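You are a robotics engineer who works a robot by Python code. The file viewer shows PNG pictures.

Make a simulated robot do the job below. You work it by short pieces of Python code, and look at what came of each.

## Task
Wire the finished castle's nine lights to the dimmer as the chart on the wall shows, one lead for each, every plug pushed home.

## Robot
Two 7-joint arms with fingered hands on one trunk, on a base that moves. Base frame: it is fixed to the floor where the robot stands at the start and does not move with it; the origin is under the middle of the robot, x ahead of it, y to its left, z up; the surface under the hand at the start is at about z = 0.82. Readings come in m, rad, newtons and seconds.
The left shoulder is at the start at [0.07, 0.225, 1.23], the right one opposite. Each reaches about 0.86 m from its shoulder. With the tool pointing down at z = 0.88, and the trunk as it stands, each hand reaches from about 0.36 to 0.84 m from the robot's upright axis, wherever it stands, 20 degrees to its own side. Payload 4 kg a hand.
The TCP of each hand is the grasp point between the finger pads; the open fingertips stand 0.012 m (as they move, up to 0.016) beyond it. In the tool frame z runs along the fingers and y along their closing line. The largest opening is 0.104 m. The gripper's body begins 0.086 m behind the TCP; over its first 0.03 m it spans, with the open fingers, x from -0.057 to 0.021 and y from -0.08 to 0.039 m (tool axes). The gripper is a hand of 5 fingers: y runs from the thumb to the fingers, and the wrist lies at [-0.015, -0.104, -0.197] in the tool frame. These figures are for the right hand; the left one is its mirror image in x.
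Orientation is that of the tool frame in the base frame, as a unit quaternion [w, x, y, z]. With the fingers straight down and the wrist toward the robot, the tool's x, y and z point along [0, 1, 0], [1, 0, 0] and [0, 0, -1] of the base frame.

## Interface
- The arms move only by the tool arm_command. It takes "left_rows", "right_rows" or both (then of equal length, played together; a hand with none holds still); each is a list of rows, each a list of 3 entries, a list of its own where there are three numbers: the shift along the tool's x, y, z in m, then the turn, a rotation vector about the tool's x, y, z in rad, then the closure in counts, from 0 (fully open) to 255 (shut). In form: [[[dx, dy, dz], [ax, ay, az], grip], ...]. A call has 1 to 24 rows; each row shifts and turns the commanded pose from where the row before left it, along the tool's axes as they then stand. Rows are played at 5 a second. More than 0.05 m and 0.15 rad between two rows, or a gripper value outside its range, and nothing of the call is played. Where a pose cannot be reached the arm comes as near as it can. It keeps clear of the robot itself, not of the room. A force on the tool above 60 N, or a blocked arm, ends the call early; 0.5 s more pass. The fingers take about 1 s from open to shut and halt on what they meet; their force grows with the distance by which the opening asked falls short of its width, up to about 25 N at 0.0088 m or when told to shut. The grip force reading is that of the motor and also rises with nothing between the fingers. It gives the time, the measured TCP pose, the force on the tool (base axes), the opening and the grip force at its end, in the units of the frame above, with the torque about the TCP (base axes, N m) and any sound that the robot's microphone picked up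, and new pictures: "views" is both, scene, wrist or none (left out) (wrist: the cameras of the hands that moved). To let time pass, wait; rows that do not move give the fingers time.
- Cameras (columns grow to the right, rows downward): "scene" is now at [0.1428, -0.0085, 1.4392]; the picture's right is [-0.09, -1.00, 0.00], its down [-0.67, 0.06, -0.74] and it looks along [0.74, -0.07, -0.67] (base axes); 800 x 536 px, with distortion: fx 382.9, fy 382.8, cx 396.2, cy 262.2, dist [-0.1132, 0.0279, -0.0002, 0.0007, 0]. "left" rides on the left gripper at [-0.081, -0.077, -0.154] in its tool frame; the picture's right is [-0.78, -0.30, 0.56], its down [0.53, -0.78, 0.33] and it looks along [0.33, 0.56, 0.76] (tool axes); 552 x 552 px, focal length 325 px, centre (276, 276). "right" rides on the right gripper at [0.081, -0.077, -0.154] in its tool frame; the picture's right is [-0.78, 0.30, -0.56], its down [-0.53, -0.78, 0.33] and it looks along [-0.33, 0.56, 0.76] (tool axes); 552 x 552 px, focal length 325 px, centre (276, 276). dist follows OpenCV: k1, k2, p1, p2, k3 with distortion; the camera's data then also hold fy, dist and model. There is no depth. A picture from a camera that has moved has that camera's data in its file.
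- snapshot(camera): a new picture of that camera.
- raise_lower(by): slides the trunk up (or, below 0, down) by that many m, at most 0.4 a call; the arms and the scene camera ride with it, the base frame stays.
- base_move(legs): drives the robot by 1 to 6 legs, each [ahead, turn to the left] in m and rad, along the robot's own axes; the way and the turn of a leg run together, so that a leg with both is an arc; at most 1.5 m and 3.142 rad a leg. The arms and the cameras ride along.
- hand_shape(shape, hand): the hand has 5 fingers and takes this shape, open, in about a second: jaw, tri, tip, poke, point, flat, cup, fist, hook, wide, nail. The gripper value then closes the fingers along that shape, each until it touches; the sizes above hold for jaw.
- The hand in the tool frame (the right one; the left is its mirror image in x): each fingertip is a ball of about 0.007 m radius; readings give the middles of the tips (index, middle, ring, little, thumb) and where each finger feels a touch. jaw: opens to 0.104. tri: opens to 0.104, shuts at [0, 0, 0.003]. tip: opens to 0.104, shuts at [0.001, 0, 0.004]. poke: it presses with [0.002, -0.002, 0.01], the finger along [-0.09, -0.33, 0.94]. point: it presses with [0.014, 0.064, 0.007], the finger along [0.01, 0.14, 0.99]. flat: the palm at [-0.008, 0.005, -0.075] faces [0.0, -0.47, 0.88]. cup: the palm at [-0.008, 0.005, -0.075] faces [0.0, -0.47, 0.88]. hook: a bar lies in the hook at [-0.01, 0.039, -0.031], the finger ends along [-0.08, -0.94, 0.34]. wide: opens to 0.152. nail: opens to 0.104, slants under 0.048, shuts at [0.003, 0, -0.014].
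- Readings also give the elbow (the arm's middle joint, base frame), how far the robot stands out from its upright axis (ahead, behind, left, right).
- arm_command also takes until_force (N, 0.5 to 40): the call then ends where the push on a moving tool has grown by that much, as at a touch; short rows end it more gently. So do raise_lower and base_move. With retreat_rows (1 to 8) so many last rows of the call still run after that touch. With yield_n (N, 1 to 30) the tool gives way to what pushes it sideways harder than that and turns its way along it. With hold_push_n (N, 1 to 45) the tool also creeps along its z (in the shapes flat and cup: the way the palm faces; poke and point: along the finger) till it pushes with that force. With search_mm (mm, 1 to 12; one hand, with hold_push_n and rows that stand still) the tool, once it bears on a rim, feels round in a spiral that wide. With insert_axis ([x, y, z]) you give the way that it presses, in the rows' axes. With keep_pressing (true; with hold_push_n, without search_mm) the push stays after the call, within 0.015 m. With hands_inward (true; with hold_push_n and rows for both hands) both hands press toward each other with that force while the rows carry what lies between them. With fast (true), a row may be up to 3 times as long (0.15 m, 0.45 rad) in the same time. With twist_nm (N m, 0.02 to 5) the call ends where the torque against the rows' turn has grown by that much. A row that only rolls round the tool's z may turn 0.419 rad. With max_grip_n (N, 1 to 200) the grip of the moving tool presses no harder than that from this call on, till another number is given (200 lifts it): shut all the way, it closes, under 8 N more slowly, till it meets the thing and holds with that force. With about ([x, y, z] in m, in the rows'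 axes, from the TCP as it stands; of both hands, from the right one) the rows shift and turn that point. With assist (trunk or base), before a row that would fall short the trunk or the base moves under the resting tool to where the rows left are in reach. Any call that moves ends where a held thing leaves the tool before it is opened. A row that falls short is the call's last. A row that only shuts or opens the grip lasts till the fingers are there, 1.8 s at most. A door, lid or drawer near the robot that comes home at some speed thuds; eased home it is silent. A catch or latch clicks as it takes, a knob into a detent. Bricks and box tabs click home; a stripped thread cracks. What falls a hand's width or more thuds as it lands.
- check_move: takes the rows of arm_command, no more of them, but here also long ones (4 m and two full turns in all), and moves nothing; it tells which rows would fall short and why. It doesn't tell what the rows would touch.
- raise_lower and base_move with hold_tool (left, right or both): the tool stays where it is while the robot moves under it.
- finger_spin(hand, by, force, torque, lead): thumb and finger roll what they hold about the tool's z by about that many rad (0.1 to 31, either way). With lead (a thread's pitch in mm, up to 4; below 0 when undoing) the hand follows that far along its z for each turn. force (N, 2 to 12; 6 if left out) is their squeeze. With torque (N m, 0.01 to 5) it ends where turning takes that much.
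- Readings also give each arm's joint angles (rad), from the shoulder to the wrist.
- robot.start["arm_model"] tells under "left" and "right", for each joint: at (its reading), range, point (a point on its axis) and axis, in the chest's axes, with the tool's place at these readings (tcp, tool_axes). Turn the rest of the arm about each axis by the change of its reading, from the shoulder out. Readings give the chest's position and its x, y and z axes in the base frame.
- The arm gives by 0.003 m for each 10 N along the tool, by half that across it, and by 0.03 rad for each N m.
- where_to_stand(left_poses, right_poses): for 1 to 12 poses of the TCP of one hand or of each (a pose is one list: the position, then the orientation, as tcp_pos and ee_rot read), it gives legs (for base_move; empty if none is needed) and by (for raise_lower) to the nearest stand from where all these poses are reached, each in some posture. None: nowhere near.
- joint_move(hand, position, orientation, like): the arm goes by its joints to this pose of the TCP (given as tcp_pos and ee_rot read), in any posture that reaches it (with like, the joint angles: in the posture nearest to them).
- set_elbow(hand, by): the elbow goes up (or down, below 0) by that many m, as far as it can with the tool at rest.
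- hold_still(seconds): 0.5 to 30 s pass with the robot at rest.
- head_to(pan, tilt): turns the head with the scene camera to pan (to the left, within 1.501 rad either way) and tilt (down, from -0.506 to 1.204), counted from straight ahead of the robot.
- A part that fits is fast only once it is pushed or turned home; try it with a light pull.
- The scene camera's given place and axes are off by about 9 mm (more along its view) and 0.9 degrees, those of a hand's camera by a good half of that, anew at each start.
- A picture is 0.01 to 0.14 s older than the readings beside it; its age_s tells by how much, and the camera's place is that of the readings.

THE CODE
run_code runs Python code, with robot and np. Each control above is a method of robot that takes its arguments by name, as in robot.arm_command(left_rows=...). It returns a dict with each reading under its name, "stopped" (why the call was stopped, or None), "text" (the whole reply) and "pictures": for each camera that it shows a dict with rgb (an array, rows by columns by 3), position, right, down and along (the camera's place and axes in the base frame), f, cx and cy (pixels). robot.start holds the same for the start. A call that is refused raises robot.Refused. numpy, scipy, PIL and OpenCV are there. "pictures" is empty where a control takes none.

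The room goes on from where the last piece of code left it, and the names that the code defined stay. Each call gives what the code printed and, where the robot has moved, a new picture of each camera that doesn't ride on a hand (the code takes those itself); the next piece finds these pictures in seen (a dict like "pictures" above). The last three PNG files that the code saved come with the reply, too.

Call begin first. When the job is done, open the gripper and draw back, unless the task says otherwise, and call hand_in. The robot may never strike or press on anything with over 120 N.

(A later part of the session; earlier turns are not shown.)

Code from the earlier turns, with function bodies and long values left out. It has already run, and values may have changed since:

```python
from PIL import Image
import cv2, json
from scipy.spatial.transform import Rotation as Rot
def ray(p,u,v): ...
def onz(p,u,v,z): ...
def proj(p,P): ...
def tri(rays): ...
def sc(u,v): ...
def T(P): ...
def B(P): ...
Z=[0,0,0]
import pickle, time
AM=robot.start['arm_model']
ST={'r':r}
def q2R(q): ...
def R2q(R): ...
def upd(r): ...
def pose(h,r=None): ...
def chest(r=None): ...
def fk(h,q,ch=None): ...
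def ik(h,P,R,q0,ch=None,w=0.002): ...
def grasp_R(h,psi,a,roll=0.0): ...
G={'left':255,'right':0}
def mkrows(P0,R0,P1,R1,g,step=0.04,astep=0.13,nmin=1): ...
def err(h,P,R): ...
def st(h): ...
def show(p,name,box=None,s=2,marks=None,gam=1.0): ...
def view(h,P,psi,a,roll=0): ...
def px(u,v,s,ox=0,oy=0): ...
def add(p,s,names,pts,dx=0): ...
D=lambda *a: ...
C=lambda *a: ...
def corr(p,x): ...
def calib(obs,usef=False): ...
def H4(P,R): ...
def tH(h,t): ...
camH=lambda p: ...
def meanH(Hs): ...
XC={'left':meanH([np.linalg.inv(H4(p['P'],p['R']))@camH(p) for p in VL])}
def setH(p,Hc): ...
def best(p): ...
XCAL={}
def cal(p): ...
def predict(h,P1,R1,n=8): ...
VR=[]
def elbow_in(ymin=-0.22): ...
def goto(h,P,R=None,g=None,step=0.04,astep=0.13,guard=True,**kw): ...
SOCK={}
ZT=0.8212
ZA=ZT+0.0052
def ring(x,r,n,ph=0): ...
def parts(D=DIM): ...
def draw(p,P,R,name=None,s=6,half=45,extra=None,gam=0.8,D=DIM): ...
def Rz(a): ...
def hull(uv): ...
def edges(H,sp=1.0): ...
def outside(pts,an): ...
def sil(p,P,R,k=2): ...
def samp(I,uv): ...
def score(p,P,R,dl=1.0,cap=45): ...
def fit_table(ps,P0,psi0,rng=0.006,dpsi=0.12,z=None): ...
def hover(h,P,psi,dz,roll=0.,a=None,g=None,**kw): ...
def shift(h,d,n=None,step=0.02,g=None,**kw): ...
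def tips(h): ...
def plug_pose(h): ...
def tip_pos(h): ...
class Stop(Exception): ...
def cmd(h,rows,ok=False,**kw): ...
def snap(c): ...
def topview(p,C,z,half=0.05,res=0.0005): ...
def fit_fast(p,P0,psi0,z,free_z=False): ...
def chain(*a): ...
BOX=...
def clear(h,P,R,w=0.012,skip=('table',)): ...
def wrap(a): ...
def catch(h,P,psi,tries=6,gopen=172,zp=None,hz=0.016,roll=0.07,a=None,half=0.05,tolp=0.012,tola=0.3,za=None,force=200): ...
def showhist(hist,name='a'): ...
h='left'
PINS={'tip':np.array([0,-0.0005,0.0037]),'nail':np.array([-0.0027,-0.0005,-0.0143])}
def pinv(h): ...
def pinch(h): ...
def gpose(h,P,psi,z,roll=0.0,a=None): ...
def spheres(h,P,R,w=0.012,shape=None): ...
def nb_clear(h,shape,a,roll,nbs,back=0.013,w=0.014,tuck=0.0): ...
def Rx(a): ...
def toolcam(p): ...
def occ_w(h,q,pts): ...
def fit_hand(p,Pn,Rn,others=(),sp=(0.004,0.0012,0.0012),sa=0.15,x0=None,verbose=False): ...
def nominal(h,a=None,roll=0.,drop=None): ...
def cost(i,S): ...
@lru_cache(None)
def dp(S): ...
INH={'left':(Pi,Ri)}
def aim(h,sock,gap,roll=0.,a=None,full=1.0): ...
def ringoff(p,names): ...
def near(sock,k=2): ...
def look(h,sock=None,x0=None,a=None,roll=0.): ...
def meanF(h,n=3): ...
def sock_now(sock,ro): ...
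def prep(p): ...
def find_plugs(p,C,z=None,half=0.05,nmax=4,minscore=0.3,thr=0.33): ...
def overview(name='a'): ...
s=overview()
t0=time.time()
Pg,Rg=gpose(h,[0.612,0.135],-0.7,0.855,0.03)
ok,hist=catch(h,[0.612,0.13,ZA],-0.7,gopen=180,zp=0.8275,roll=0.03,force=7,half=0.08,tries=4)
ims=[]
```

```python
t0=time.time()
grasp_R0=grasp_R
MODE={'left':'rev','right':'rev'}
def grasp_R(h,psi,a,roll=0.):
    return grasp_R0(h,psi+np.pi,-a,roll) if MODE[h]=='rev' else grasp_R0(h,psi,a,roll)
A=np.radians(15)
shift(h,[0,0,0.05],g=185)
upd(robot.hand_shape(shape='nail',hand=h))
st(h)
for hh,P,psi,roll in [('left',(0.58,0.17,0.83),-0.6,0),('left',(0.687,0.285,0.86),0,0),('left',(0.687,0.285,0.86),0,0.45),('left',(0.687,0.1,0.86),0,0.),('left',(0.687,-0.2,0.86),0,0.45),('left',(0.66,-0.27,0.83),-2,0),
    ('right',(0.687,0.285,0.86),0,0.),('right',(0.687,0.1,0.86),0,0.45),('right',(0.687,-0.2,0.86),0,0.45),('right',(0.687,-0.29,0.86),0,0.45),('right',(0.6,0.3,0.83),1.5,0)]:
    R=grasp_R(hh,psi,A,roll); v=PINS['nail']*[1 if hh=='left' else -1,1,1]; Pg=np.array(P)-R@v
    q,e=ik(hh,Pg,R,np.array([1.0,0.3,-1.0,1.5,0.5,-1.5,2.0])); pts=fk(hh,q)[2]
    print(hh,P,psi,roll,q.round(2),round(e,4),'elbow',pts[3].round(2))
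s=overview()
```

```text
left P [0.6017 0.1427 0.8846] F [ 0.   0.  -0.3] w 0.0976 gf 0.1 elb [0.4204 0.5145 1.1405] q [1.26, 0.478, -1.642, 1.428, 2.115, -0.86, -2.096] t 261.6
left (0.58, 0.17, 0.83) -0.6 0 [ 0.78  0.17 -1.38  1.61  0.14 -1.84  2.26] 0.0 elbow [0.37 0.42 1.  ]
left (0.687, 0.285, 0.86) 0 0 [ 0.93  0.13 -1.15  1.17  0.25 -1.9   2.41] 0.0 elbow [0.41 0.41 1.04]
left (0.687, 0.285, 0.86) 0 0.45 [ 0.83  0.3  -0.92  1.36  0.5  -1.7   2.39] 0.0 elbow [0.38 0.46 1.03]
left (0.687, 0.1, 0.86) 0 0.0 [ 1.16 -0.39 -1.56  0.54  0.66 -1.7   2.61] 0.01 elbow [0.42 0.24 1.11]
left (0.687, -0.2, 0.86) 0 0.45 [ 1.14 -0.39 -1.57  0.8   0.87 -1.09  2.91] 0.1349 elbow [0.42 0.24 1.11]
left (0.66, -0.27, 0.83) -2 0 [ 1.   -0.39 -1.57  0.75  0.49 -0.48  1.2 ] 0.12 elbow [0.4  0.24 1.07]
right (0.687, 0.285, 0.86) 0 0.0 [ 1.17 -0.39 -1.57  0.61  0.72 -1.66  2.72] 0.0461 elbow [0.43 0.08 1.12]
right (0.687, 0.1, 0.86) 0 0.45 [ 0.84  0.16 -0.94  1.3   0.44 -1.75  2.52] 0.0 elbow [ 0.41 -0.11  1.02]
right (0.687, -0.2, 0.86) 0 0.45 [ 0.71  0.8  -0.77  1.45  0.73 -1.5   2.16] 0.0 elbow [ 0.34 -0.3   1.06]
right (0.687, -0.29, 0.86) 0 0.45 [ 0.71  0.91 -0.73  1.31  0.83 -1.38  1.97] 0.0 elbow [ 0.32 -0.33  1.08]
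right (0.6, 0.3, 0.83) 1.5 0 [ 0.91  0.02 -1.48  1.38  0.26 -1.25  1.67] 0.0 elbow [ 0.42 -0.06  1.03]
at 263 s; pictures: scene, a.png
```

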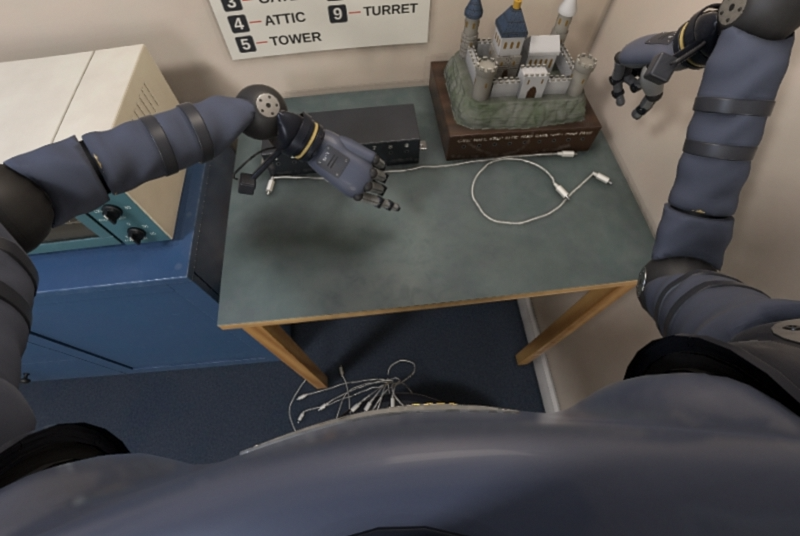

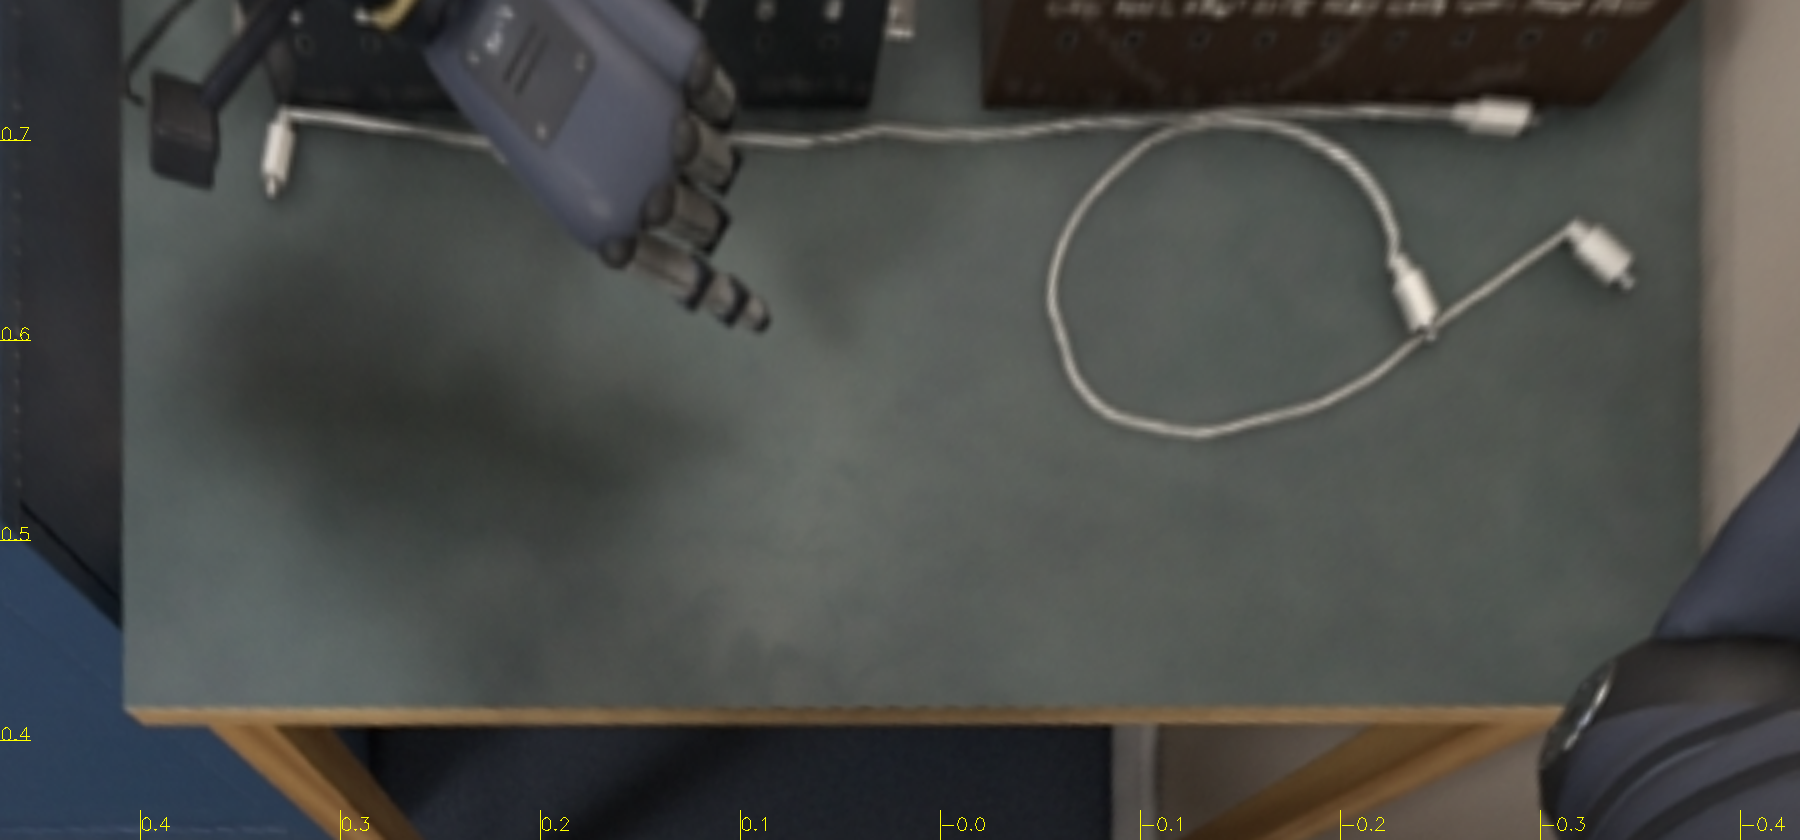

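```python
def head_plugs(C=(0.57,0.02),half=0.40,z=None):
    s=snap('scene'); z=ZA if z is None else z
    im,XX,YY=topview(s,C,z,half,0.0015); f=im.astype(np.float32)
    I=np.log(f[...,0]+10); top=cv2.morphologyEx(I,cv2.MORPH_TOPHAT,np.ones((19,19),np.uint8))
    m=((top>0.42)&(f[...,0]>110)&(f[...,0]>=f[...,2])&(abs(f[...,0]-f[...,1])<16)).astype(np.uint8)
    if z>0.5: m&=((XX>0.42)&(XX<0.725)&(YY>-0.375)&(YY<0.405)).astype(np.uint8)
    o=cv2.morphologyEx(m,cv2.MORPH_OPEN,cv2.getStructuringElement(cv2.MORPH_ELLIPSE,(7,7)))
    n,lab=cv2.connectedComponents(o); out=[]
    for i in range(1,n):
        k=lab==i; ar=k.sum()*2.25
        if 130<ar<1200:
            pts=np.stack([XX[k],YY[k]],1); mu=pts.mean(0); w,v=np.linalg.eigh(np.cov(pts.T)); a=np.arctan2(v[1,1],v[0,1])
            d=np.stack([XX-mu[0],YY-mu[1]],-1); al=d@[np.cos(a),np.sin(a)]; rr=np.linalg.norm(d,axis=2); ringm=(rr>0.016)&(rr<0.028)&(m>0)
            if (al[ringm]>0).sum()>(al[ringm]<0).sum(): a+=np.pi
            out.append((np.r_[mu+[-0.012,0.0],z],wrap(a),ar))
    return out,s
def yhead(h): R=pose(h)[1]; return np.arctan2(R[1,1],R[0,1])
def psi_range(h):
    if MODE[h]=='rev': return (np.radians(-290),np.radians(35)) if h=='left' else (np.radians(-35),np.radians(290))
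    return (np.radians(-110),np.radians(215)) if h=='left' else (np.radians(-215),np.radians(110))
def cur_psi(h):
    y=yhead(h); s=(1 if h=='left' else -1)*(1 if MODE[h]=='rev' else -1); ps=y-s*np.pi/2
    lo,hi=psi_range(h); c=(lo+hi)/2; return c+wrap(ps-c)
def in_range(h,ps):
    lo,hi=psi_range(h); c=(lo+hi)/2; return c+wrap(ps-c)
def turn_to(h,P,psi,z,roll=0.,a=None,g=None,astep=0.145,step=0.045,**kw):
    """go there, turning about the vertical the way that the wrist allows"""
    psi=in_range(h,psi); p0=cur_psi(h); n=int(np.ceil(abs(psi-p0)/1.6)); c0=pinch(h); r=None
    for k in range(1,max(n,1)+1):
        s=k/max(n,1); c=c0+(np.array([P[0],P[1],z])-c0)*s
        r=goto(h,*gpose(h,c,p0+(psi-p0)*s,c[2],roll,a),g=g,astep=astep,step=step,guard=(h=='right'),**kw)
    return r
ZN=0.0082   # height of the nail pinch centre over a surface that it touches
def scoop(h,P,psi,tries=6,gopen=184,zs=None,hz=0.018,roll=0.,a=None,half=0.06,tolp=0.012,tola=0.3,back=0.002,force=6,check=True,vmax=0.012):
    zs=ZT if zs is None else zs; hist=[]; P=np.array(P); prev=None
    for k in range(tries):
        p=cal(snap(h)); f=find_plugs(p,P,z=zs+0.0052,half=half,nmax=2,minscore=0.45)
        if not f: f=find_plugs(p,P,z=zs+0.0052,half=0.12,nmax=2,minscore=0.5)
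        if not f:
            print('none seen'); hist.append((p,None))
            if len(hist)>1 and hist[-2][1] is None: break
            continue
        f.sort(key=lambda x:np.linalg.norm(x[0][:2]-P[:2])+0.02*abs(wrap(x[1]-psi)))
        P,ps,s,_=f[0]; psi=in_range(h,ps); hist.append((p,(P,psi)))
        C=P-back*np.array([np.cos(psi),np.sin(psi),0])
        Pg,Rg=gpose(h,C,psi,zs+ZN,roll,a); P0,R0=pose(h); cl=clear(h,Pg,Rg,0.03,skip=('table',) if zs>0.5 else ())
        d=np.linalg.norm((Pg-P0)[:2]); ang=Rot.from_matrix(Rg@R0.T).magnitude()
        mv=0 if prev is None else np.linalg.norm(P-prev); prev=P
        print(k,P,np.degrees(psi).round(0),round(s,2),'d',round(d,4),'ang',round(ang,2),'moved',round(mv,4),cl)
        if check and cl[0]<0.0005: continue
        if d<tolp and ang<tola and P0[2]-Pg[2]<hz+0.006 and mv<vmax:
            Pm=Pg+[0,0,0.008]; Pe=Pg+[0,0,0.002]
            cmd(h,mkrows(P0,R0,Pm,Rg,gopen,0.02,0.145)+mkrows(Pm,Rg,Pe,Rg,gopen,0.01))
            r=cmd(h,[[Z,Z,gopen]]*2+[[Z,Z,255]]*2,hold_push_n=3,max_grip_n=force); tips(h); print('pinch',pinch(h))
            return True,hist
        turn_to(h,C,psi,zs+ZN+hz,roll,a,g=gopen)
    return False,hist
t0=time.time()
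h='right'
upd(robot.hand_shape(shape='nail',hand=h)); print(np.degrees(cur_psi(h)))
f,s=head_plugs(); print(f)
```

```text
110.25853585582881
[(array([ 0.6894, -0.2766,  0.8264]), np.float64(-1.5399162150516696), np.float64(459.0)), (array([0.6746, 0.3323, 0.8264]), np.float64(2.9514160032641845), np.float64(346.5)), (array([ 0.6358, -0.0641,  0.8264]), np.float64(-0.9016917749110274), np.float64(387.0)), (array([ 0.6217, -0.3373,  0.8264]), np.float64(-2.178735947412262), np.float64(546.75))]
at 267 s; pictures: scene
```

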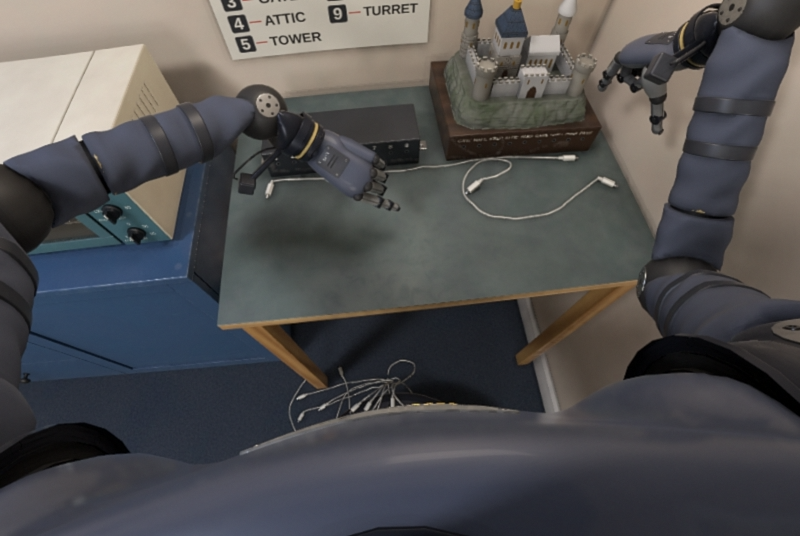

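```python
t0=time.time()
def both(Pl,Rl,Pr,Rr,gl=None,gr=None,step=0.045,astep=0.14,**kw):
    a=mkrows(*pose('left'),np.array(Pl),Rl,0,step,astep);b=mkrows(*pose('right'),np.array(Pr),Rr,0,step,astep);n=max(len(a),len(b))
    G['left']=G['left'] if gl is None else gl;G['right']=G['right'] if gr is None else gr
    a=mkrows(*pose('left'),np.array(Pl),Rl,G['left'],step,astep,n);b=mkrows(*pose('right'),np.array(Pr),Rr,G['right'],step,astep,n)
    for i in range(0,n,24):
        r=upd(robot.arm_command(left_rows=a[i:i+24],right_rows=b[i:i+24],**kw))
        if r['stopped']: raise Stop(r['stopped'])
    return r
both(*gpose('left',[0.55,0.36],np.radians(-150),0.97),*gpose('right',[0.58,-0.12],np.radians(110),0.92),184,184)
st('left');st('right')
ims=[]
for i in range(3):
    f,s=head_plugs(); print([(x[0][:2].round(3).tolist(),round(np.degrees(x[1]))) for x in f])
    p=cal(snap('right')); print([(x[0][:2].round(3).tolist(),round(np.degrees(x[1])),round(x[2],2)) for x in find_plugs(p,[0.58,-0.05],half=0.16,nmax=3)])
    ims.append(show(p,None,s=1.1)); upd(robot.hold_still(seconds=0.5))
Image.fromarray(np.hstack(ims)).save('a.png'); print(time.time()-t0)
```

```text
left P [0.5498 0.3594 0.9579] F [ 0.4489 -0.9426  1.1   ] w 0.0292 gf 0.0 elb [0.3148 0.6516 1.2407] q [1.662, 1.035, -1.965, 1.761, 2.18, -0.789, -0.625] t 273.3
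right P [ 0.5793 -0.1193  0.9062] F [-0.3496 -0.3575 -1.2   ] w 0.0283 gf 0.1 elb [ 0.2475 -0.1565  0.9223] q [0.22, 0.223, 0.325, 1.934, 0.696, -1.717, -0.272] t 273.3
[([0.707, -0.256], 70), ([0.677, 0.333], 167), ([0.674, -0.058], 96), ([0.616, -0.333], -115)]
[([0.667, -0.045], 94, np.float64(0.67)), ([0.574, -0.17], 124, np.float64(0.31)), ([0.703, -0.174], 158, np.float64(0.48))]
[([0.706, -0.256], 61), ([0.682, 0.333], 162), ([0.626, -0.074], 82), ([0.619, -0.334], -113)]
[([0.619, -0.067], 77, np.float64(0.79)), ([0.574, -0.171], 125, np.float64(0.31)), ([0.705, -0.182], 18, np.float64(0.34))]
[([0.706, -0.256], 59), ([0.676, 0.331], 172), ([0.619, -0.334], -112), ([0.611, -0.097], 73)]
[([0.608, -0.089], 74, np.float64(0.8)), ([0.574, -0.171], 124, np.float64(0.31)), ([0.705, -0.182], 18, np.float64(0.35))]
59.684516191482544
at 278 s; pictures: scene, a.png
```

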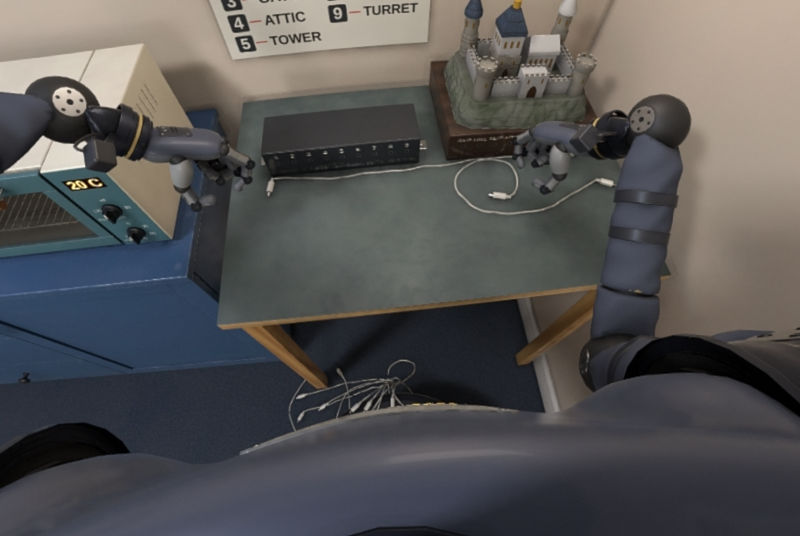

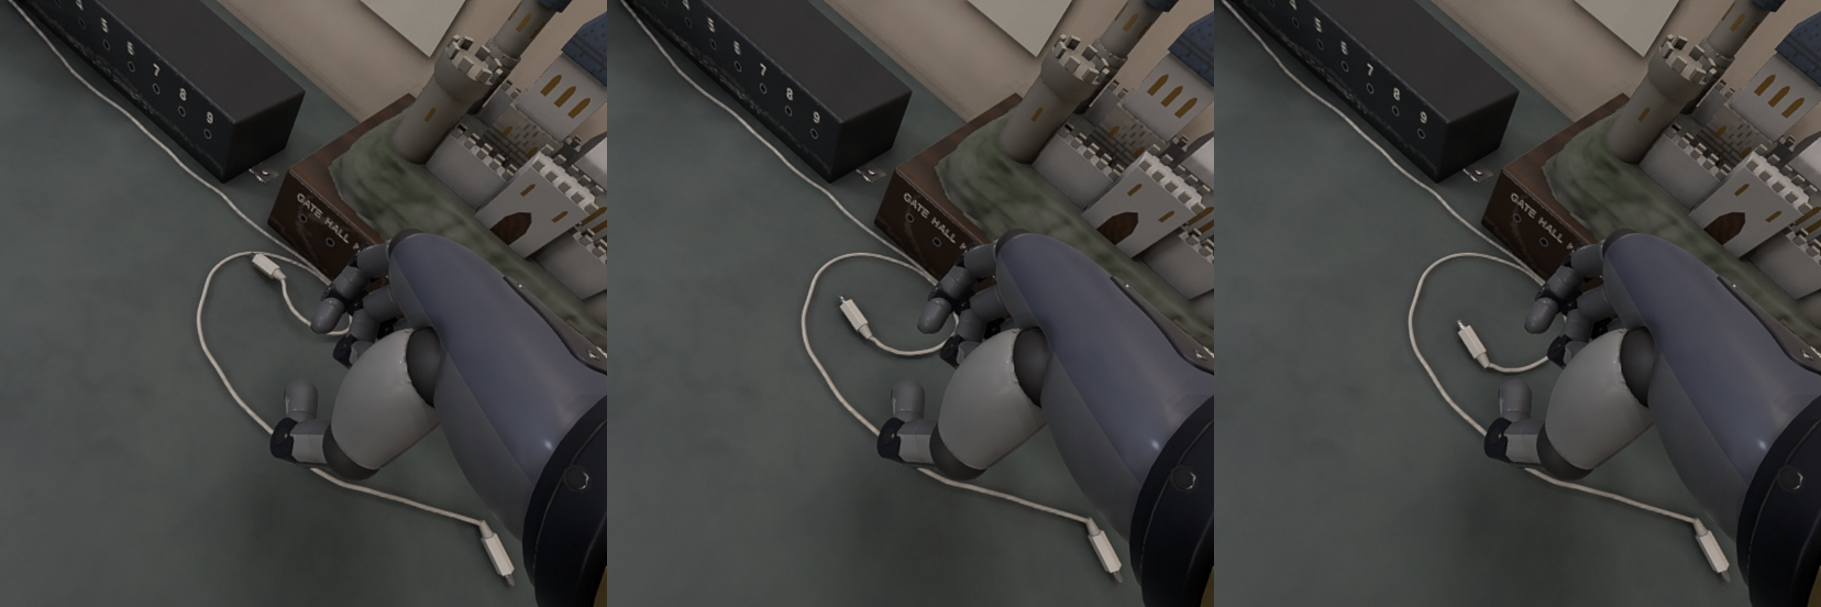

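```python
t0=time.time(); h='right'
ok,hist=scoop(h,[0.608,-0.089,ZA],1.3,tries=9,half=0.09,gopen=172,tolp=0.014,vmax=0.014)
showhist(hist); ims=[]
if ok:
    shift(h,[0,0,0.008],n=1); tips(h); p,im,ro=look(h); ims.append(im)
    Image.fromarray(np.hstack(ims)).save('b.png')
print(time.time()-t0)
```

```text
0 [ 0.6019 -0.1069  0.8264] 80.0 0.77 d 0.0261 ang 0.53 moved 0 (0.0435, 'base', 19)
1 [ 0.6008 -0.11    0.8264] 82.0 0.83 d 0.0043 ang 0.04 moved 0.0032 (0.0438, 'base', 19)
right w 0.0055 gf 6.1 idx [ 0.0038  0.0078 -0.0145] th [ 0.0031 -0.0133 -0.0142] touch [[0.0025, 0.0026, -0.0124], None, None, None, [0.0029, -0.0076, -0.0132]] F [-0.2582 -0.9504  3.3   ]
pinch [ 0.601  -0.1111  0.8293]
right w 0.0049 gf 6.0 idx [ 0.0041  0.0083 -0.0134] th [ 0.0031 -0.0133 -0.0142] touch [[0.0034, 0.0032, -0.0121], None, None, None, [0.0033, -0.0078, -0.0113]] F [ 0.8512  1.0419 -0.8   ]
in hand [-1.5 -0.2 -0.2 -0.2  2.1  2.9] score 0.62 Pi [ 0.0004 -0.0019 -0.0116]
52.167986154556274
at 288 s; pictures: scene, a.png, b.png
```

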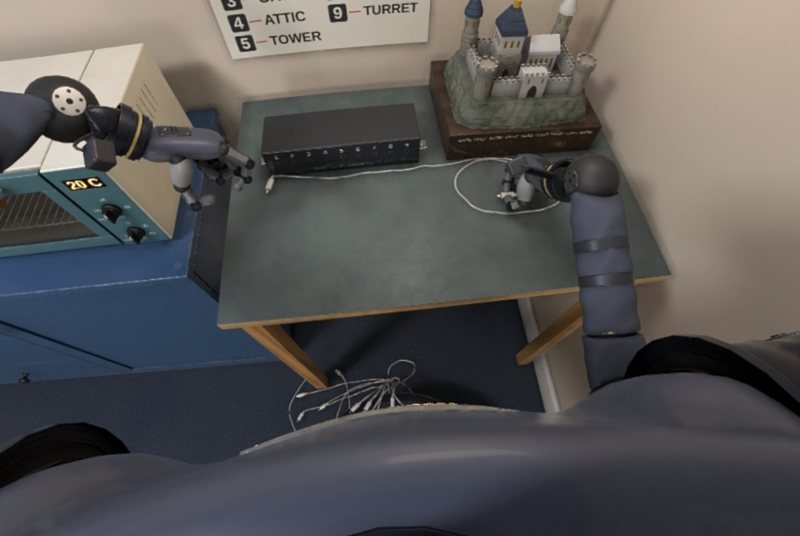

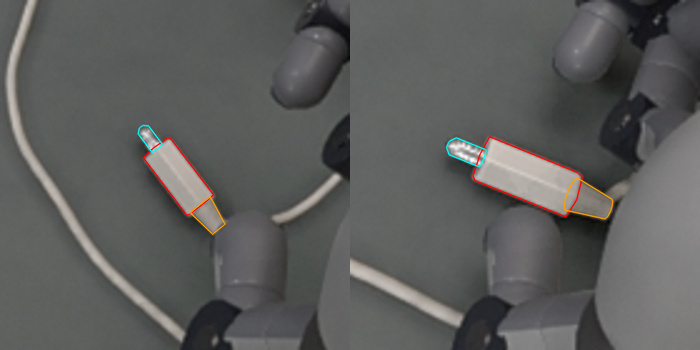

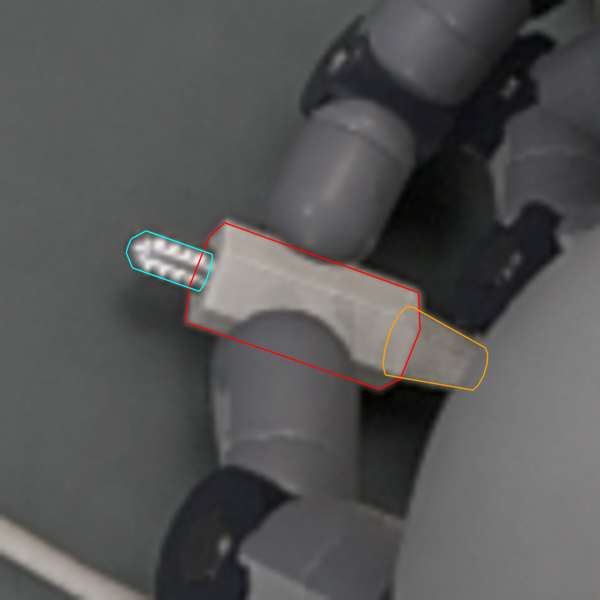

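```python
t0=time.time()
c=[cal(v) for v in VR]
def onx(p,u,v,X): o,d=ray(p,u,v); return o+d*(X-o[0])/d[0]
print('gate top',onx(c[1],*px(884,398,2),0.748),'wall top',onx(c[1],*px(828,300,2),0.755))
print('keep roof tip',tri([ray(c[1],*px(1088,394,2)),ray(c[5],*px(812,113,1.5))]),'keep eave',tri([ray(c[1],*px(952,458,2)),ray(c[5],*px(730,232,1.5))]))
print('hall top',onx(c[5],*px(728,394,1.5),0.80))
BOX.update({'castle':([.742,-.285,.93],[.9,-.05,0.985]),'towerL':([.742,-.092,.93],[.78,-.054,1.012]),'towerR':([.742,-.281,.93],[.78,-.243,1.012]),'gate':([.742,-.195,.93],[.78,-.14,0.997]),'keep':([.795,-.285,.93],[.9,-.05,1.12])})
for ro in (0,0.2,0.35,0.5): print(ro,clear(h,*aim(h,'c6',-0.009,roll=ro),0.007),[clear(h,*aim(h,'c6',-0.009,roll=ro),0.007,skip=[k for k in BOX if k!=b]) for b in ('gate','towerL','keep','rock')])
```

```text
gate top [ 0.748  -0.1444  0.9895] wall top [ 0.755  -0.1068  0.9701]
keep roof tip (array([ 0.8277, -0.1304,  1.063 ]), [np.float64(0.0026463047263357645), np.float64(0.002646304726335729)]) keep eave (array([ 0.826 , -0.1573,  1.0186]), [np.float64(6.25648042288994e-05), np.float64(6.256480422895693e-05)])
hall top [ 0.8    -0.2279  0.9925]
0 (-0.0027, 'base', 3) [(0.0005, 'gate', 68), (0.0101, 'towerL', 69), (0.0238, 'keep', 69), (0.0164, 'rock', 3)]
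0.2 (-0.0027, 'base', 3) [(0.008, 'gate', 68), (0.0456, 'towerL', 68), (0.0236, 'keep', 69), (0.0144, 'rock', 3)]
0.35 (-0.0028, 'base', 3) [(0.0118, 'gate', 68), (0.0714, 'towerL', 68), (0.0234, 'keep', 69), (0.0142, 'rock', 3)]
0.5 (-0.0028, 'base', 3) [(0.0153, 'gate', 68), (0.0837, 'towerL', 6), (0.0232, 'keep', 69), (0.0142, 'rock', 3)]
at 288 s; pictures: none, as the robot has not moved
```

```python
t0=time.time()
def look(h,sock=None,x0=None,a=None,roll=0.):
    p=cal(snap(h)); Pn,Rn=nominal(h,a,roll); Pi,Ri,x,s=fit_hand(p,Pn,Rn,x0=x0); INH[h]=(Pi,Ri); INH[h+'x']=x; INH[h+'s']=s
    print('in hand',x.round(1),'score',round(s,2),'Pi',Pi)
    ro=ringoff(p,near(sock)) if sock and p['position'][0]<0.66 else {}
    if ro: print('rings',ro)
    q=toolcam(p); im=draw(q,Pi,Ri,s=5,half=60,extra=None if not sock else (np.array([SOCK[n] for n in near(sock)])-p['P'])@p['R'])
    return p,im,ro
shift(h,[0,0,0.028],n=3)
goto(h,*aim(h,'c6',0.016,roll=0.35),step=0.02,astep=0.12); tips(h); st(h)
p,im,ro=look(h,'c6',x0=INH[h+'x']); Image.fromarray(im).save('a.png'); show(p,'b',s=1.5); print(tip_pos(h)-SOCK['c6'],plug_pose(h)[1][:,0]); print(time.time()-t0)
```

```text
right w 0.0032 gf 6.2 idx [ 0.0041  0.0083 -0.0134] th [ 0.0031 -0.0133 -0.0142] touch [[0.0031, 0.0033, -0.0109], None, None, None, [0.0046, -0.0074, -0.0107]] F [ 0.2965  0.0457 -0.5   ]
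right P [ 0.6719 -0.1974  0.8492] F [ 0.2965  0.0457 -0.5   ] w 0.0032 gf 6.2 elb [ 0.3269 -0.1394  0.9535] q [0.48, 0.206, 0.068, 1.497, -0.157, -1.815, 1.616] t 295.9
in hand [-1.2  0.4 -0.3 -2.9  3.3  3.8] score 0.45 Pi [ 0.0007 -0.0025 -0.0114]
[-0.0136 -0.0002  0.0026] [0.9885 0.0232 0.1496]
34.589638233184814
at 296 s; pictures: scene, a.png, b.png
```

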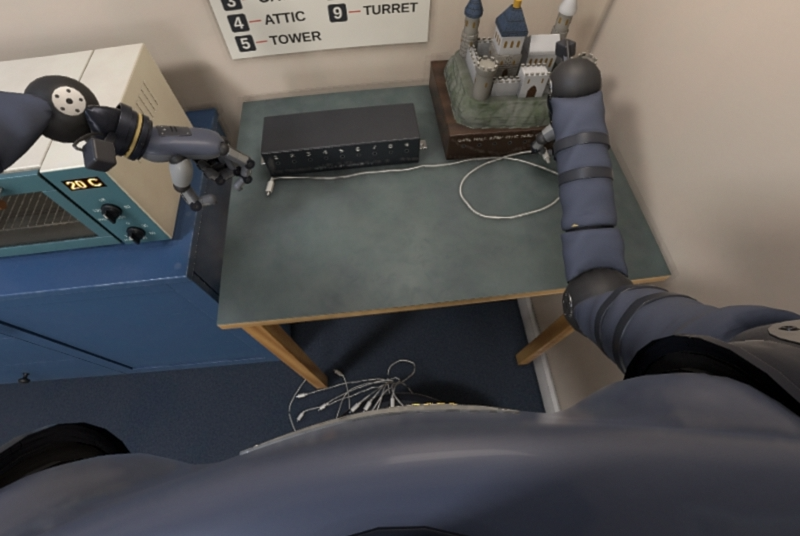

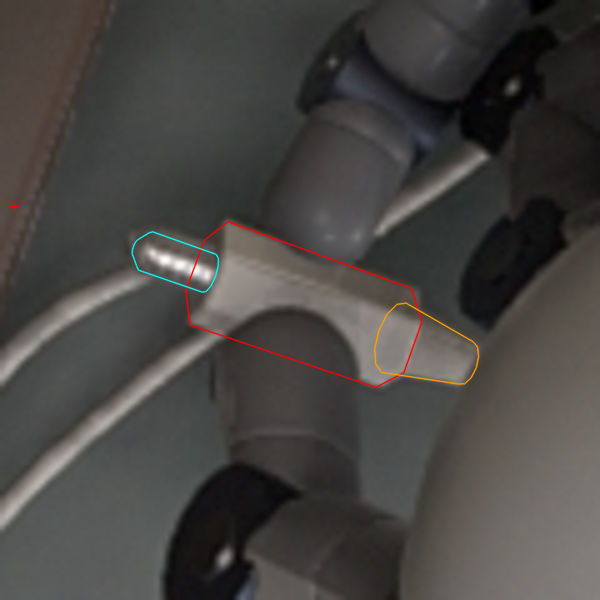

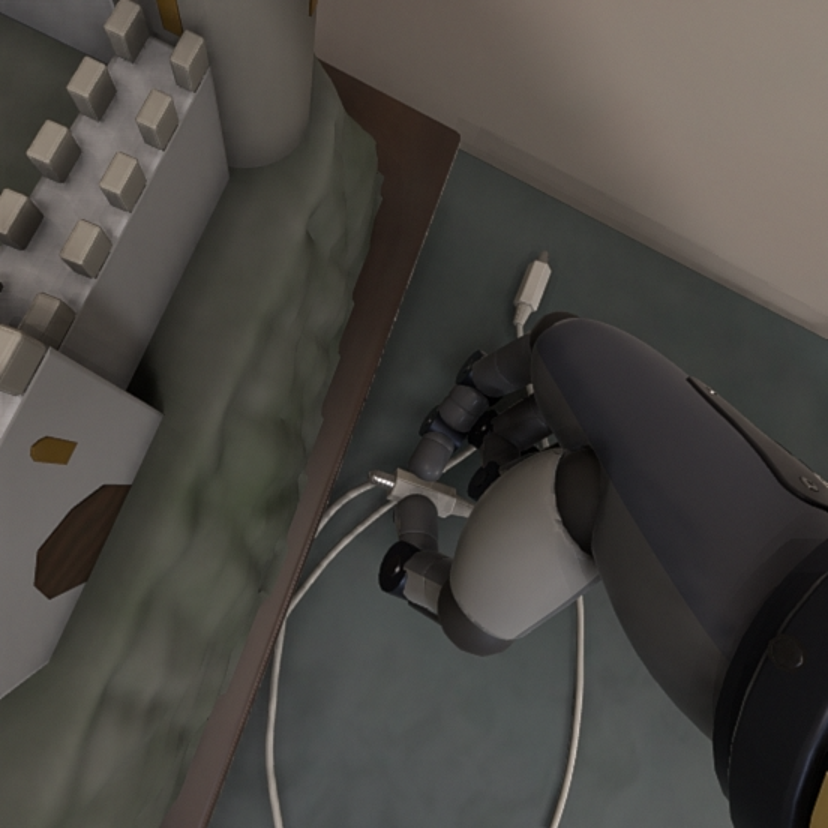

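```python
t0=time.time()
MODE['left']='fwd'
Pl,Rl=gpose('left',[0.645,-0.03],np.radians(-25),0.875,0.0,np.radians(42))
print(clear('left',Pl,Rl,0.03),[round(x[3],4) for x in predict('left',Pl,Rl,4)],np.degrees(cur_psi('left')))
goto('left',Pl,Rl,step=0.048,astep=0.145,guard=False); st('left'); tips(h)
pl=cal(snap('left')); p,im,ro=look(h,'c6',x0=INH[h+'x'])
show(pl,'b',s=1.5,gam=0.7)
Image.fromarray(np.hstack([im,draw(pl,*plug_pose(h),s=10,half=30,extra=np.array([SOCK[n] for n in near('c6')]),gam=0.6)])).save('a.png'); print(time.time()-t0)
```

```text
(0.0365, 'dimmer', 3) [np.float64(0.0), np.float64(0.0), np.float64(0.0), np.float64(0.0001)] 29.606755257582204
left P [ 0.6547 -0.0338  0.8663] F [-0.2355 -0.441   0.4   ] w 0.0292 gf 0.2 elb [0.4555 0.3669 1.1359] q [1.283, 0.012, -1.838, 1.147, 1.724, -0.295, -1.358] t 301.9
right w 0.0032 gf 5.8 idx [ 0.0041  0.0083 -0.0134] th [ 0.0031 -0.0133 -0.0142] touch [[0.0031, 0.0035, -0.0104], None, None, None, [0.0033, -0.0077, -0.011]] F [0.0605 0.92   0.3   ]
in hand [-0.8  0.7 -0.1 -2.1  3.1  4.3] score 0.43 Pi [ 0.0011 -0.0028 -0.0115]
63.193357944488525
at 302 s; pictures: scene, b.png, a.png
```

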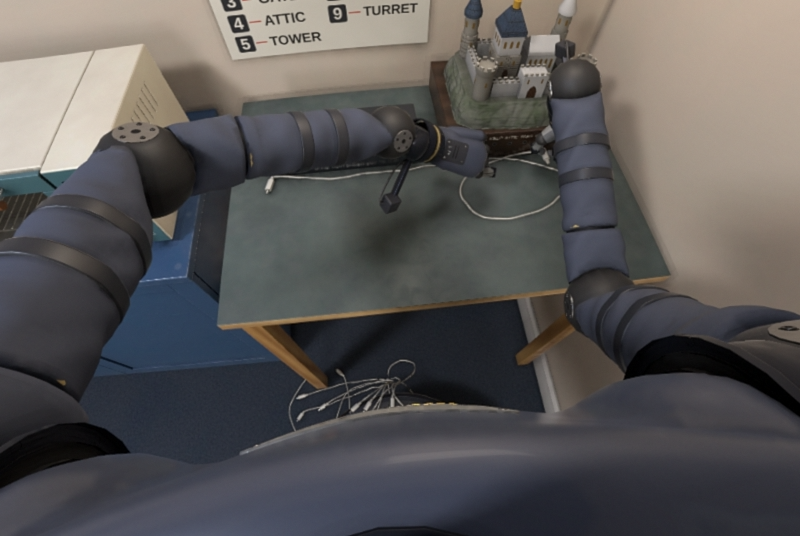

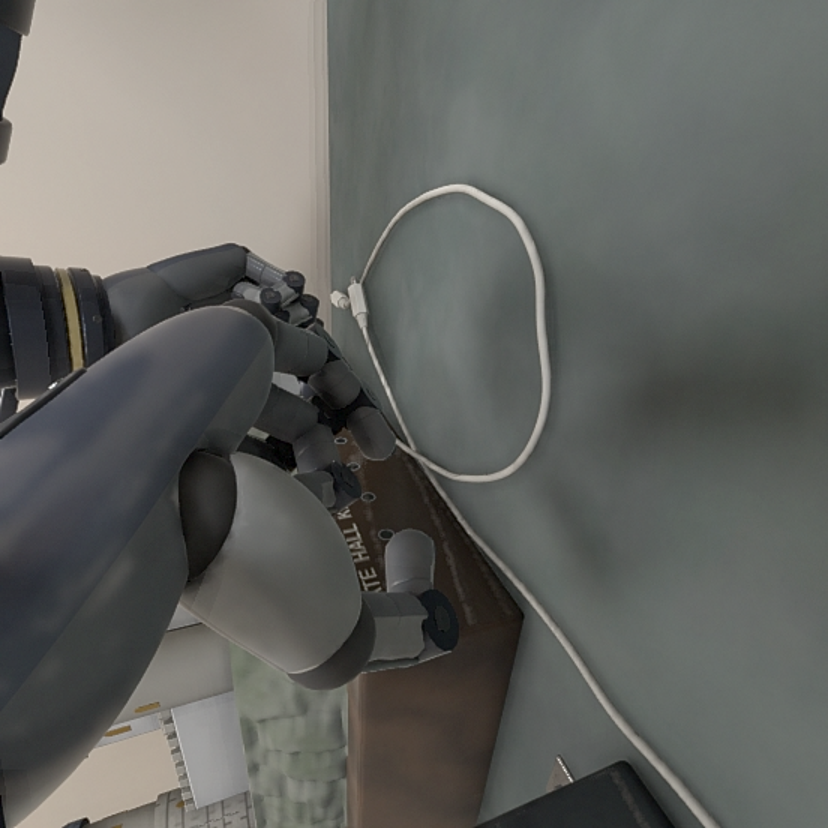

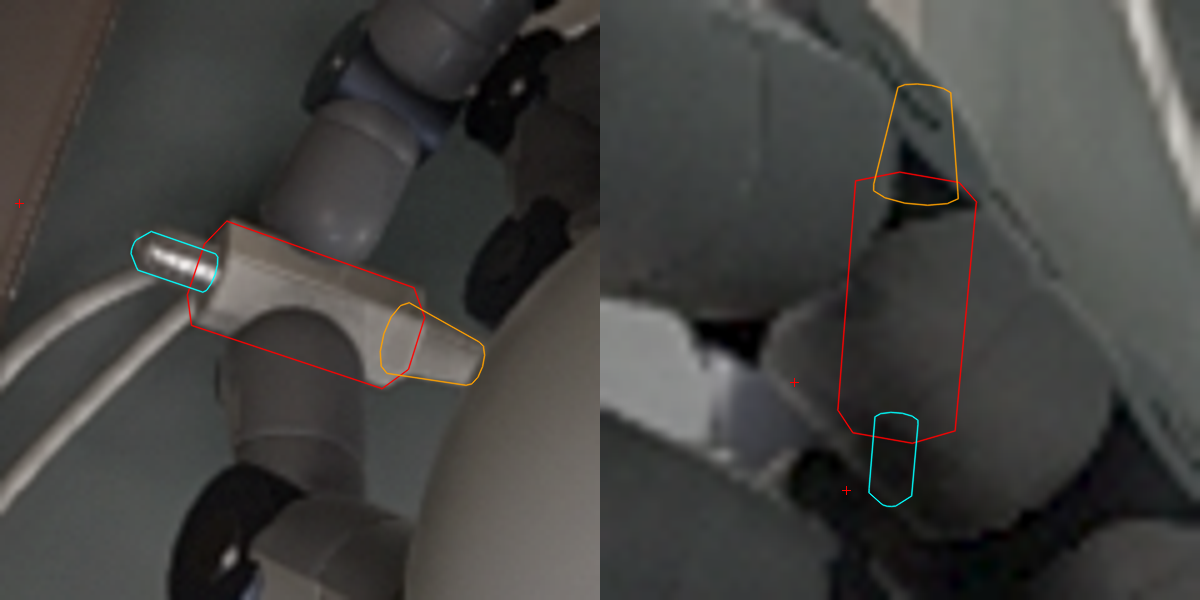

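```python
def other(h): return 'left' if h=='right' else 'right'
def occluded(C,Xs,c,r,margin=0.003):
    o=[]
    for X in np.atleast_2d(Xs):
        d=X-C;L=np.linalg.norm(d);d=d/L;t=np.clip((c-C)@d,0,L-0.004)
        o.append((np.linalg.norm(c-(C+t[:,None]*d),axis=1)-r).min())
    return min(o)<margin
def camT(h):
    q=corr(setH({'f':324.7,'cx':276.,'cy':276.},XC[h]),XCAL[h]); return q
def plan_view(h,X,dirs,dists,opose=None,n=3000,seed=0,extra=None,wmove=0.03,maxq=1.6):
    rs=np.random.RandomState(seed); q=camT(h); Ct=q['position']; Mt=np.stack([q['right'],q['down'],q['along']],1)
    w=ST['r'][h+'_grip_width']; ct,rt=spheres(h,np.zeros(3),np.eye(3),w); oc,orr=spheres(other(h),*(opose or pose(other(h))),0.008)
    P0,R0=pose(h); cand=[]; Xs=np.vstack([X]+([] if extra is None else [extra]))
    for i in range(n):
        az,el=np.radians(rs.uniform(*dirs[0])),np.radians(rs.uniform(*dirs[1])); D=rs.uniform(*dists)
        d=np.array([np.cos(az)*np.cos(el),np.sin(az)*np.cos(el),-np.sin(el)]); C=X-d*D
        u,v=rs.uniform(-0.62,0.62,2); dt=Mt@np.array([u,v,1]); dt/=np.linalg.norm(dt)
        if occluded(Ct,Ct+dt*D,ct[:-2],rt[:-2],0.016): continue
        a=R0@dt; ax=np.cross(a,d); ang=np.arctan2(np.linalg.norm(ax),a@d)
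        R=Rot.from_rotvec(d*rs.uniform(-0.9,0.9)).as_matrix()@Rot.from_rotvec(ax/np.linalg.norm(ax)*ang).as_matrix()@R0; P=C-R@Ct
        if clear(h,P,R,w,skip=())[0]<0.015 or (ct@R.T+P)[:,2].min()<0.875: continue
        c=ct@R.T+P
        if (np.linalg.norm(c[:,None]-oc[None],axis=2)-rt[:,None]-orr[None]).min()<0.03: continue
        if occluded(C,Xs,oc,orr,0.002): continue
        cand.append((D+0.1*el+wmove*Rot.from_matrix(R@R0.T).magnitude()+0.1*np.linalg.norm(P-P0),P,R,D,np.degrees([az,el]),(u,v)))
    cand.sort(key=lambda t:t[0]); q0=np.array(ST['r'][h+'_joint angles'])
    for c in cand[:25]:
        qq,e=ik(h,c[1],c[2],q0); pts=fk(h,qq)[2]; rg=np.array(AM[h]['range'])
        if e<0.002 and qq[3]>0.5 and np.abs(qq-q0).max()<maxq and pts[3][1]>-0.3 and (qq-rg[:,0]).min()>0.05 and (rg[:,1]-qq).min()>0.05:
            print('view',c[1],round(c[3],3),c[4].round(0),np.round(c[5],2),len(cand)); return c[1],c[2]
    print('no view',len(cand)); return None
t0=time.time()
V=plan_view('left',tip_pos(h),((-80,-20),(5,30)),(0.12,0.3),extra=SOCK['c6']-[0.001,0,0]); print(time.time()-t0)
goto('left',*V,step=0.048,astep=0.145,guard=False); st('left'); tips(h)
pl=cal(snap('left'))
show(pl,'b',s=1.5,gam=0.7)
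Image.fromarray(draw(pl,*plug_pose(h),s=10,half=45,extra=np.array([SOCK[n] for n in near('c6')]),gam=0.6)).save('a.png'); print(time.time()-t0)
```

```text
view [ 0.6476 -0.119   0.9191] 0.265 [-78.   8.] [0.28 0.12] 6
1.2066304683685303
left P [ 0.6492 -0.1221  0.9178] F [-0.6156 -0.6008  0.    ] w 0.0292 gf 0.1 elb [0.3973 0.3031 1.0344] q [0.881, -0.185, -1.068, 0.85, 1.801, -0.784, -3.011] t 307.4
right w 0.0032 gf 6.4 idx [ 0.0041  0.0083 -0.0134] th [ 0.0031 -0.0133 -0.0142] touch [[0.0029, 0.0025, -0.011], None, None, None, [0.0046, -0.0074, -0.0104]] F [-0.3422  0.2508  0.5   ]
26.9347243309021
at 308 s; pictures: scene, b.png, a.png
```

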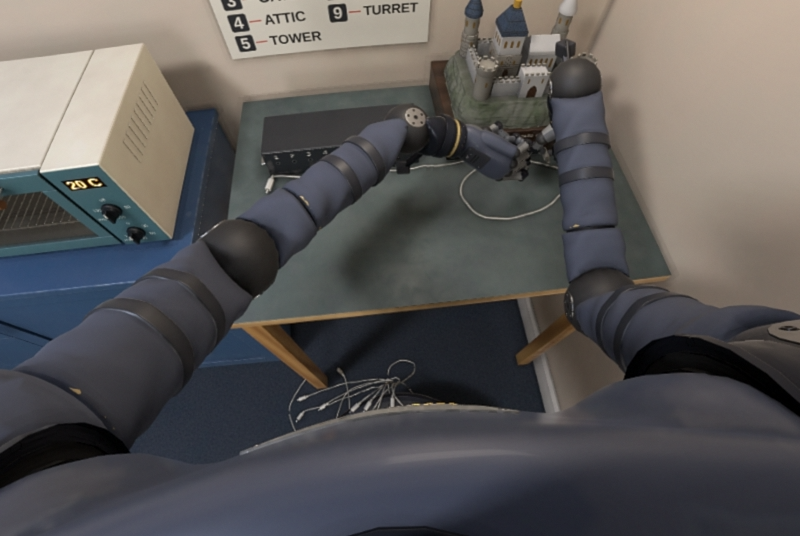

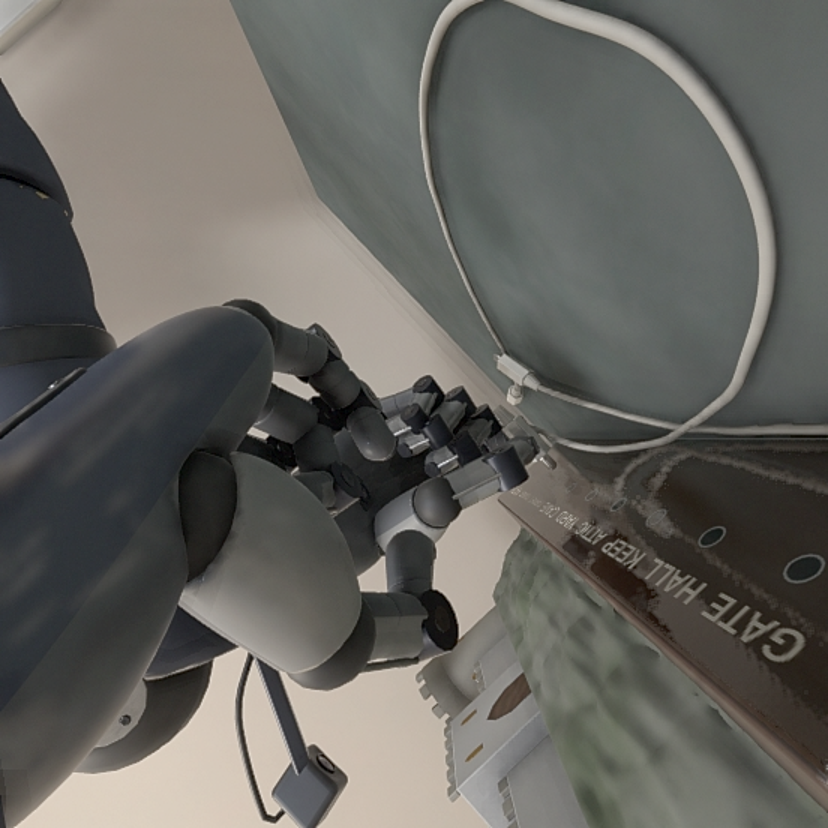

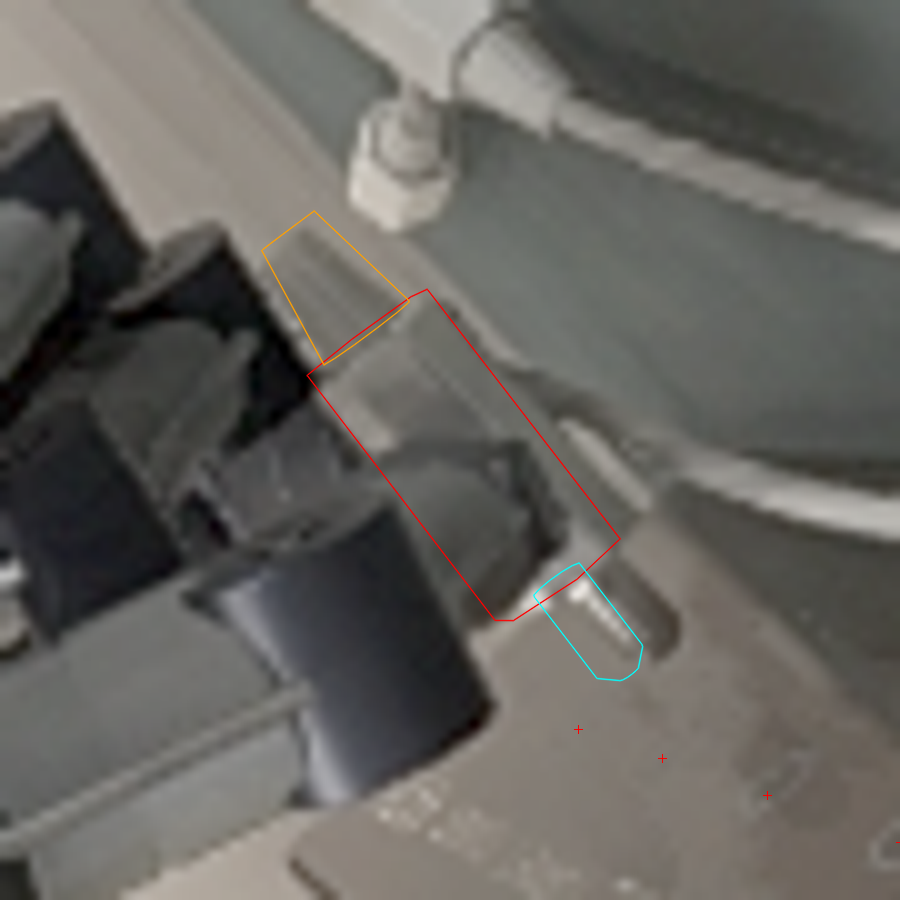

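```python
t0=time.time()
def box_of(p,P,half): u,v=proj(p,P)[0]; return int(u-half),int(v-half)
ro=ringoff(pl,['c2','c3','c4','c5','c6']); print(ro)
bx=box_of(pl,plug_pose(h)[0],45)
print('c6 seen at',onx(pl,*px(785,780,10,*bx),SOCK['c6'][0])-SOCK['c6'])
q=toolcam(p); bq=box_of(q,INH[h][0],60); Pt,Rt=pose(h)
def wray(q,u,v): o,d=ray(q,u,v); return Pt+Rt@o,Rt@d
tipW,e=tri([wray(q,*px(130,243,5,*bq)),ray(pl,*px(668,655,10,*bx))]); print('tip',tipW-SOCK['c6'],e)
bootW,e=tri([wray(q,*px(482,365,5,*bq)),ray(pl,*px(288,245,10,*bx))]); print('boot',bootW-SOCK['c6'],e,np.linalg.norm(tipW-bootW),(tipW-bootW)/np.linalg.norm(tipW-bootW))
Pn,Rn=nominal(h); print('nominal tip',Pt+Rt@(Pn+Rn[:,0]*0.0195)-SOCK['c6'])
print('flat fit',fit_hand(p,Pn,Rn,x0=np.array([-1.5,0,0,0,2,3.]),sa=0.05)[2:])
```

```text
{'c2': (array([ 0.25, -1.  ]), 11.3), 'c4': (array([ 0.5 , -0.75]), 6.1), 'c5': (array([ 0.  , -1.25]), 5.0)}
c6 seen at [ 0.      0.0004 -0.0018]
tip [-0.0135  0.0001 -0.0018] [np.float64(0.0005187664010376926), np.float64(0.0005187664010378914)]
boot [-0.0567 -0.0006 -0.0021] [np.float64(0.0008355770094430735), np.float64(0.0008355770094431666)] 0.0432589541136985 [0.9998 0.0177 0.0069]
nominal tip [-0.0148 -0.0024 -0.0019]
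flat fit (array([-0.6396,  0.508 , -0.0695,  0.1456,  1.8186,  2.3376]), np.float64(0.3899903989105069))
at 308 s; pictures: none, as the robot has not moved
```

```python
t0=time.time()
d=(tipW-bootW)/np.linalg.norm(tipW-bootW); yv=np.cross([0,0,1],d); yv/=np.linalg.norm(yv)
INH[h]=(Rt.T@(tipW+[0,0,0.0011]-d*0.021-Pt),Rt.T@np.stack([d,yv,np.cross(d,yv)],1))
def side(h,sock,half=40,s=8):
    pl=cal(snap(other(h))); return pl,draw(pl,*plug_pose(h),s=s,half=half,extra=np.array([SOCK[n] for n in near(sock)]),gam=0.6)
shift(h,[0.010,0,0.0007],n=3); print(tip_pos(h)-SOCK['c6']); ims=[side(h,'c6')[1]]
r=shift(h,[0.0135,0,0],n=18,until_force=3.); print(r['stopped'],r.get('heard')); print(tip_pos(h)-SOCK['c6']); tips(h)
ims.append(side(h,'c6')[1]); p=cal(snap(h)); ims.append(draw(toolcam(p),*INH[h],s=8,half=40))
Image.fromarray(np.hstack(ims)).save('a.png'); print(time.time()-t0)
```

```text
[-0.0023  0.0014 -0.0009]
stopped in row 12 (right hand): the force on the tool changed by as much as was asked; the commanded pose now lies on the row's line, as far along as the tool got None
[ 0.0029 -0.0004  0.0016]
right w 0.0032 gf 6.1 idx [ 0.0041  0.0083 -0.0134] th [ 0.0016 -0.0134 -0.0147] touch [[0.003, 0.0029, -0.0109], None, None, None, [0.004, -0.0076, -0.011]] F [-1.0876  1.1477  1.    ]
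42.46490144729614
at 315 s; pictures: scene, a.png
```

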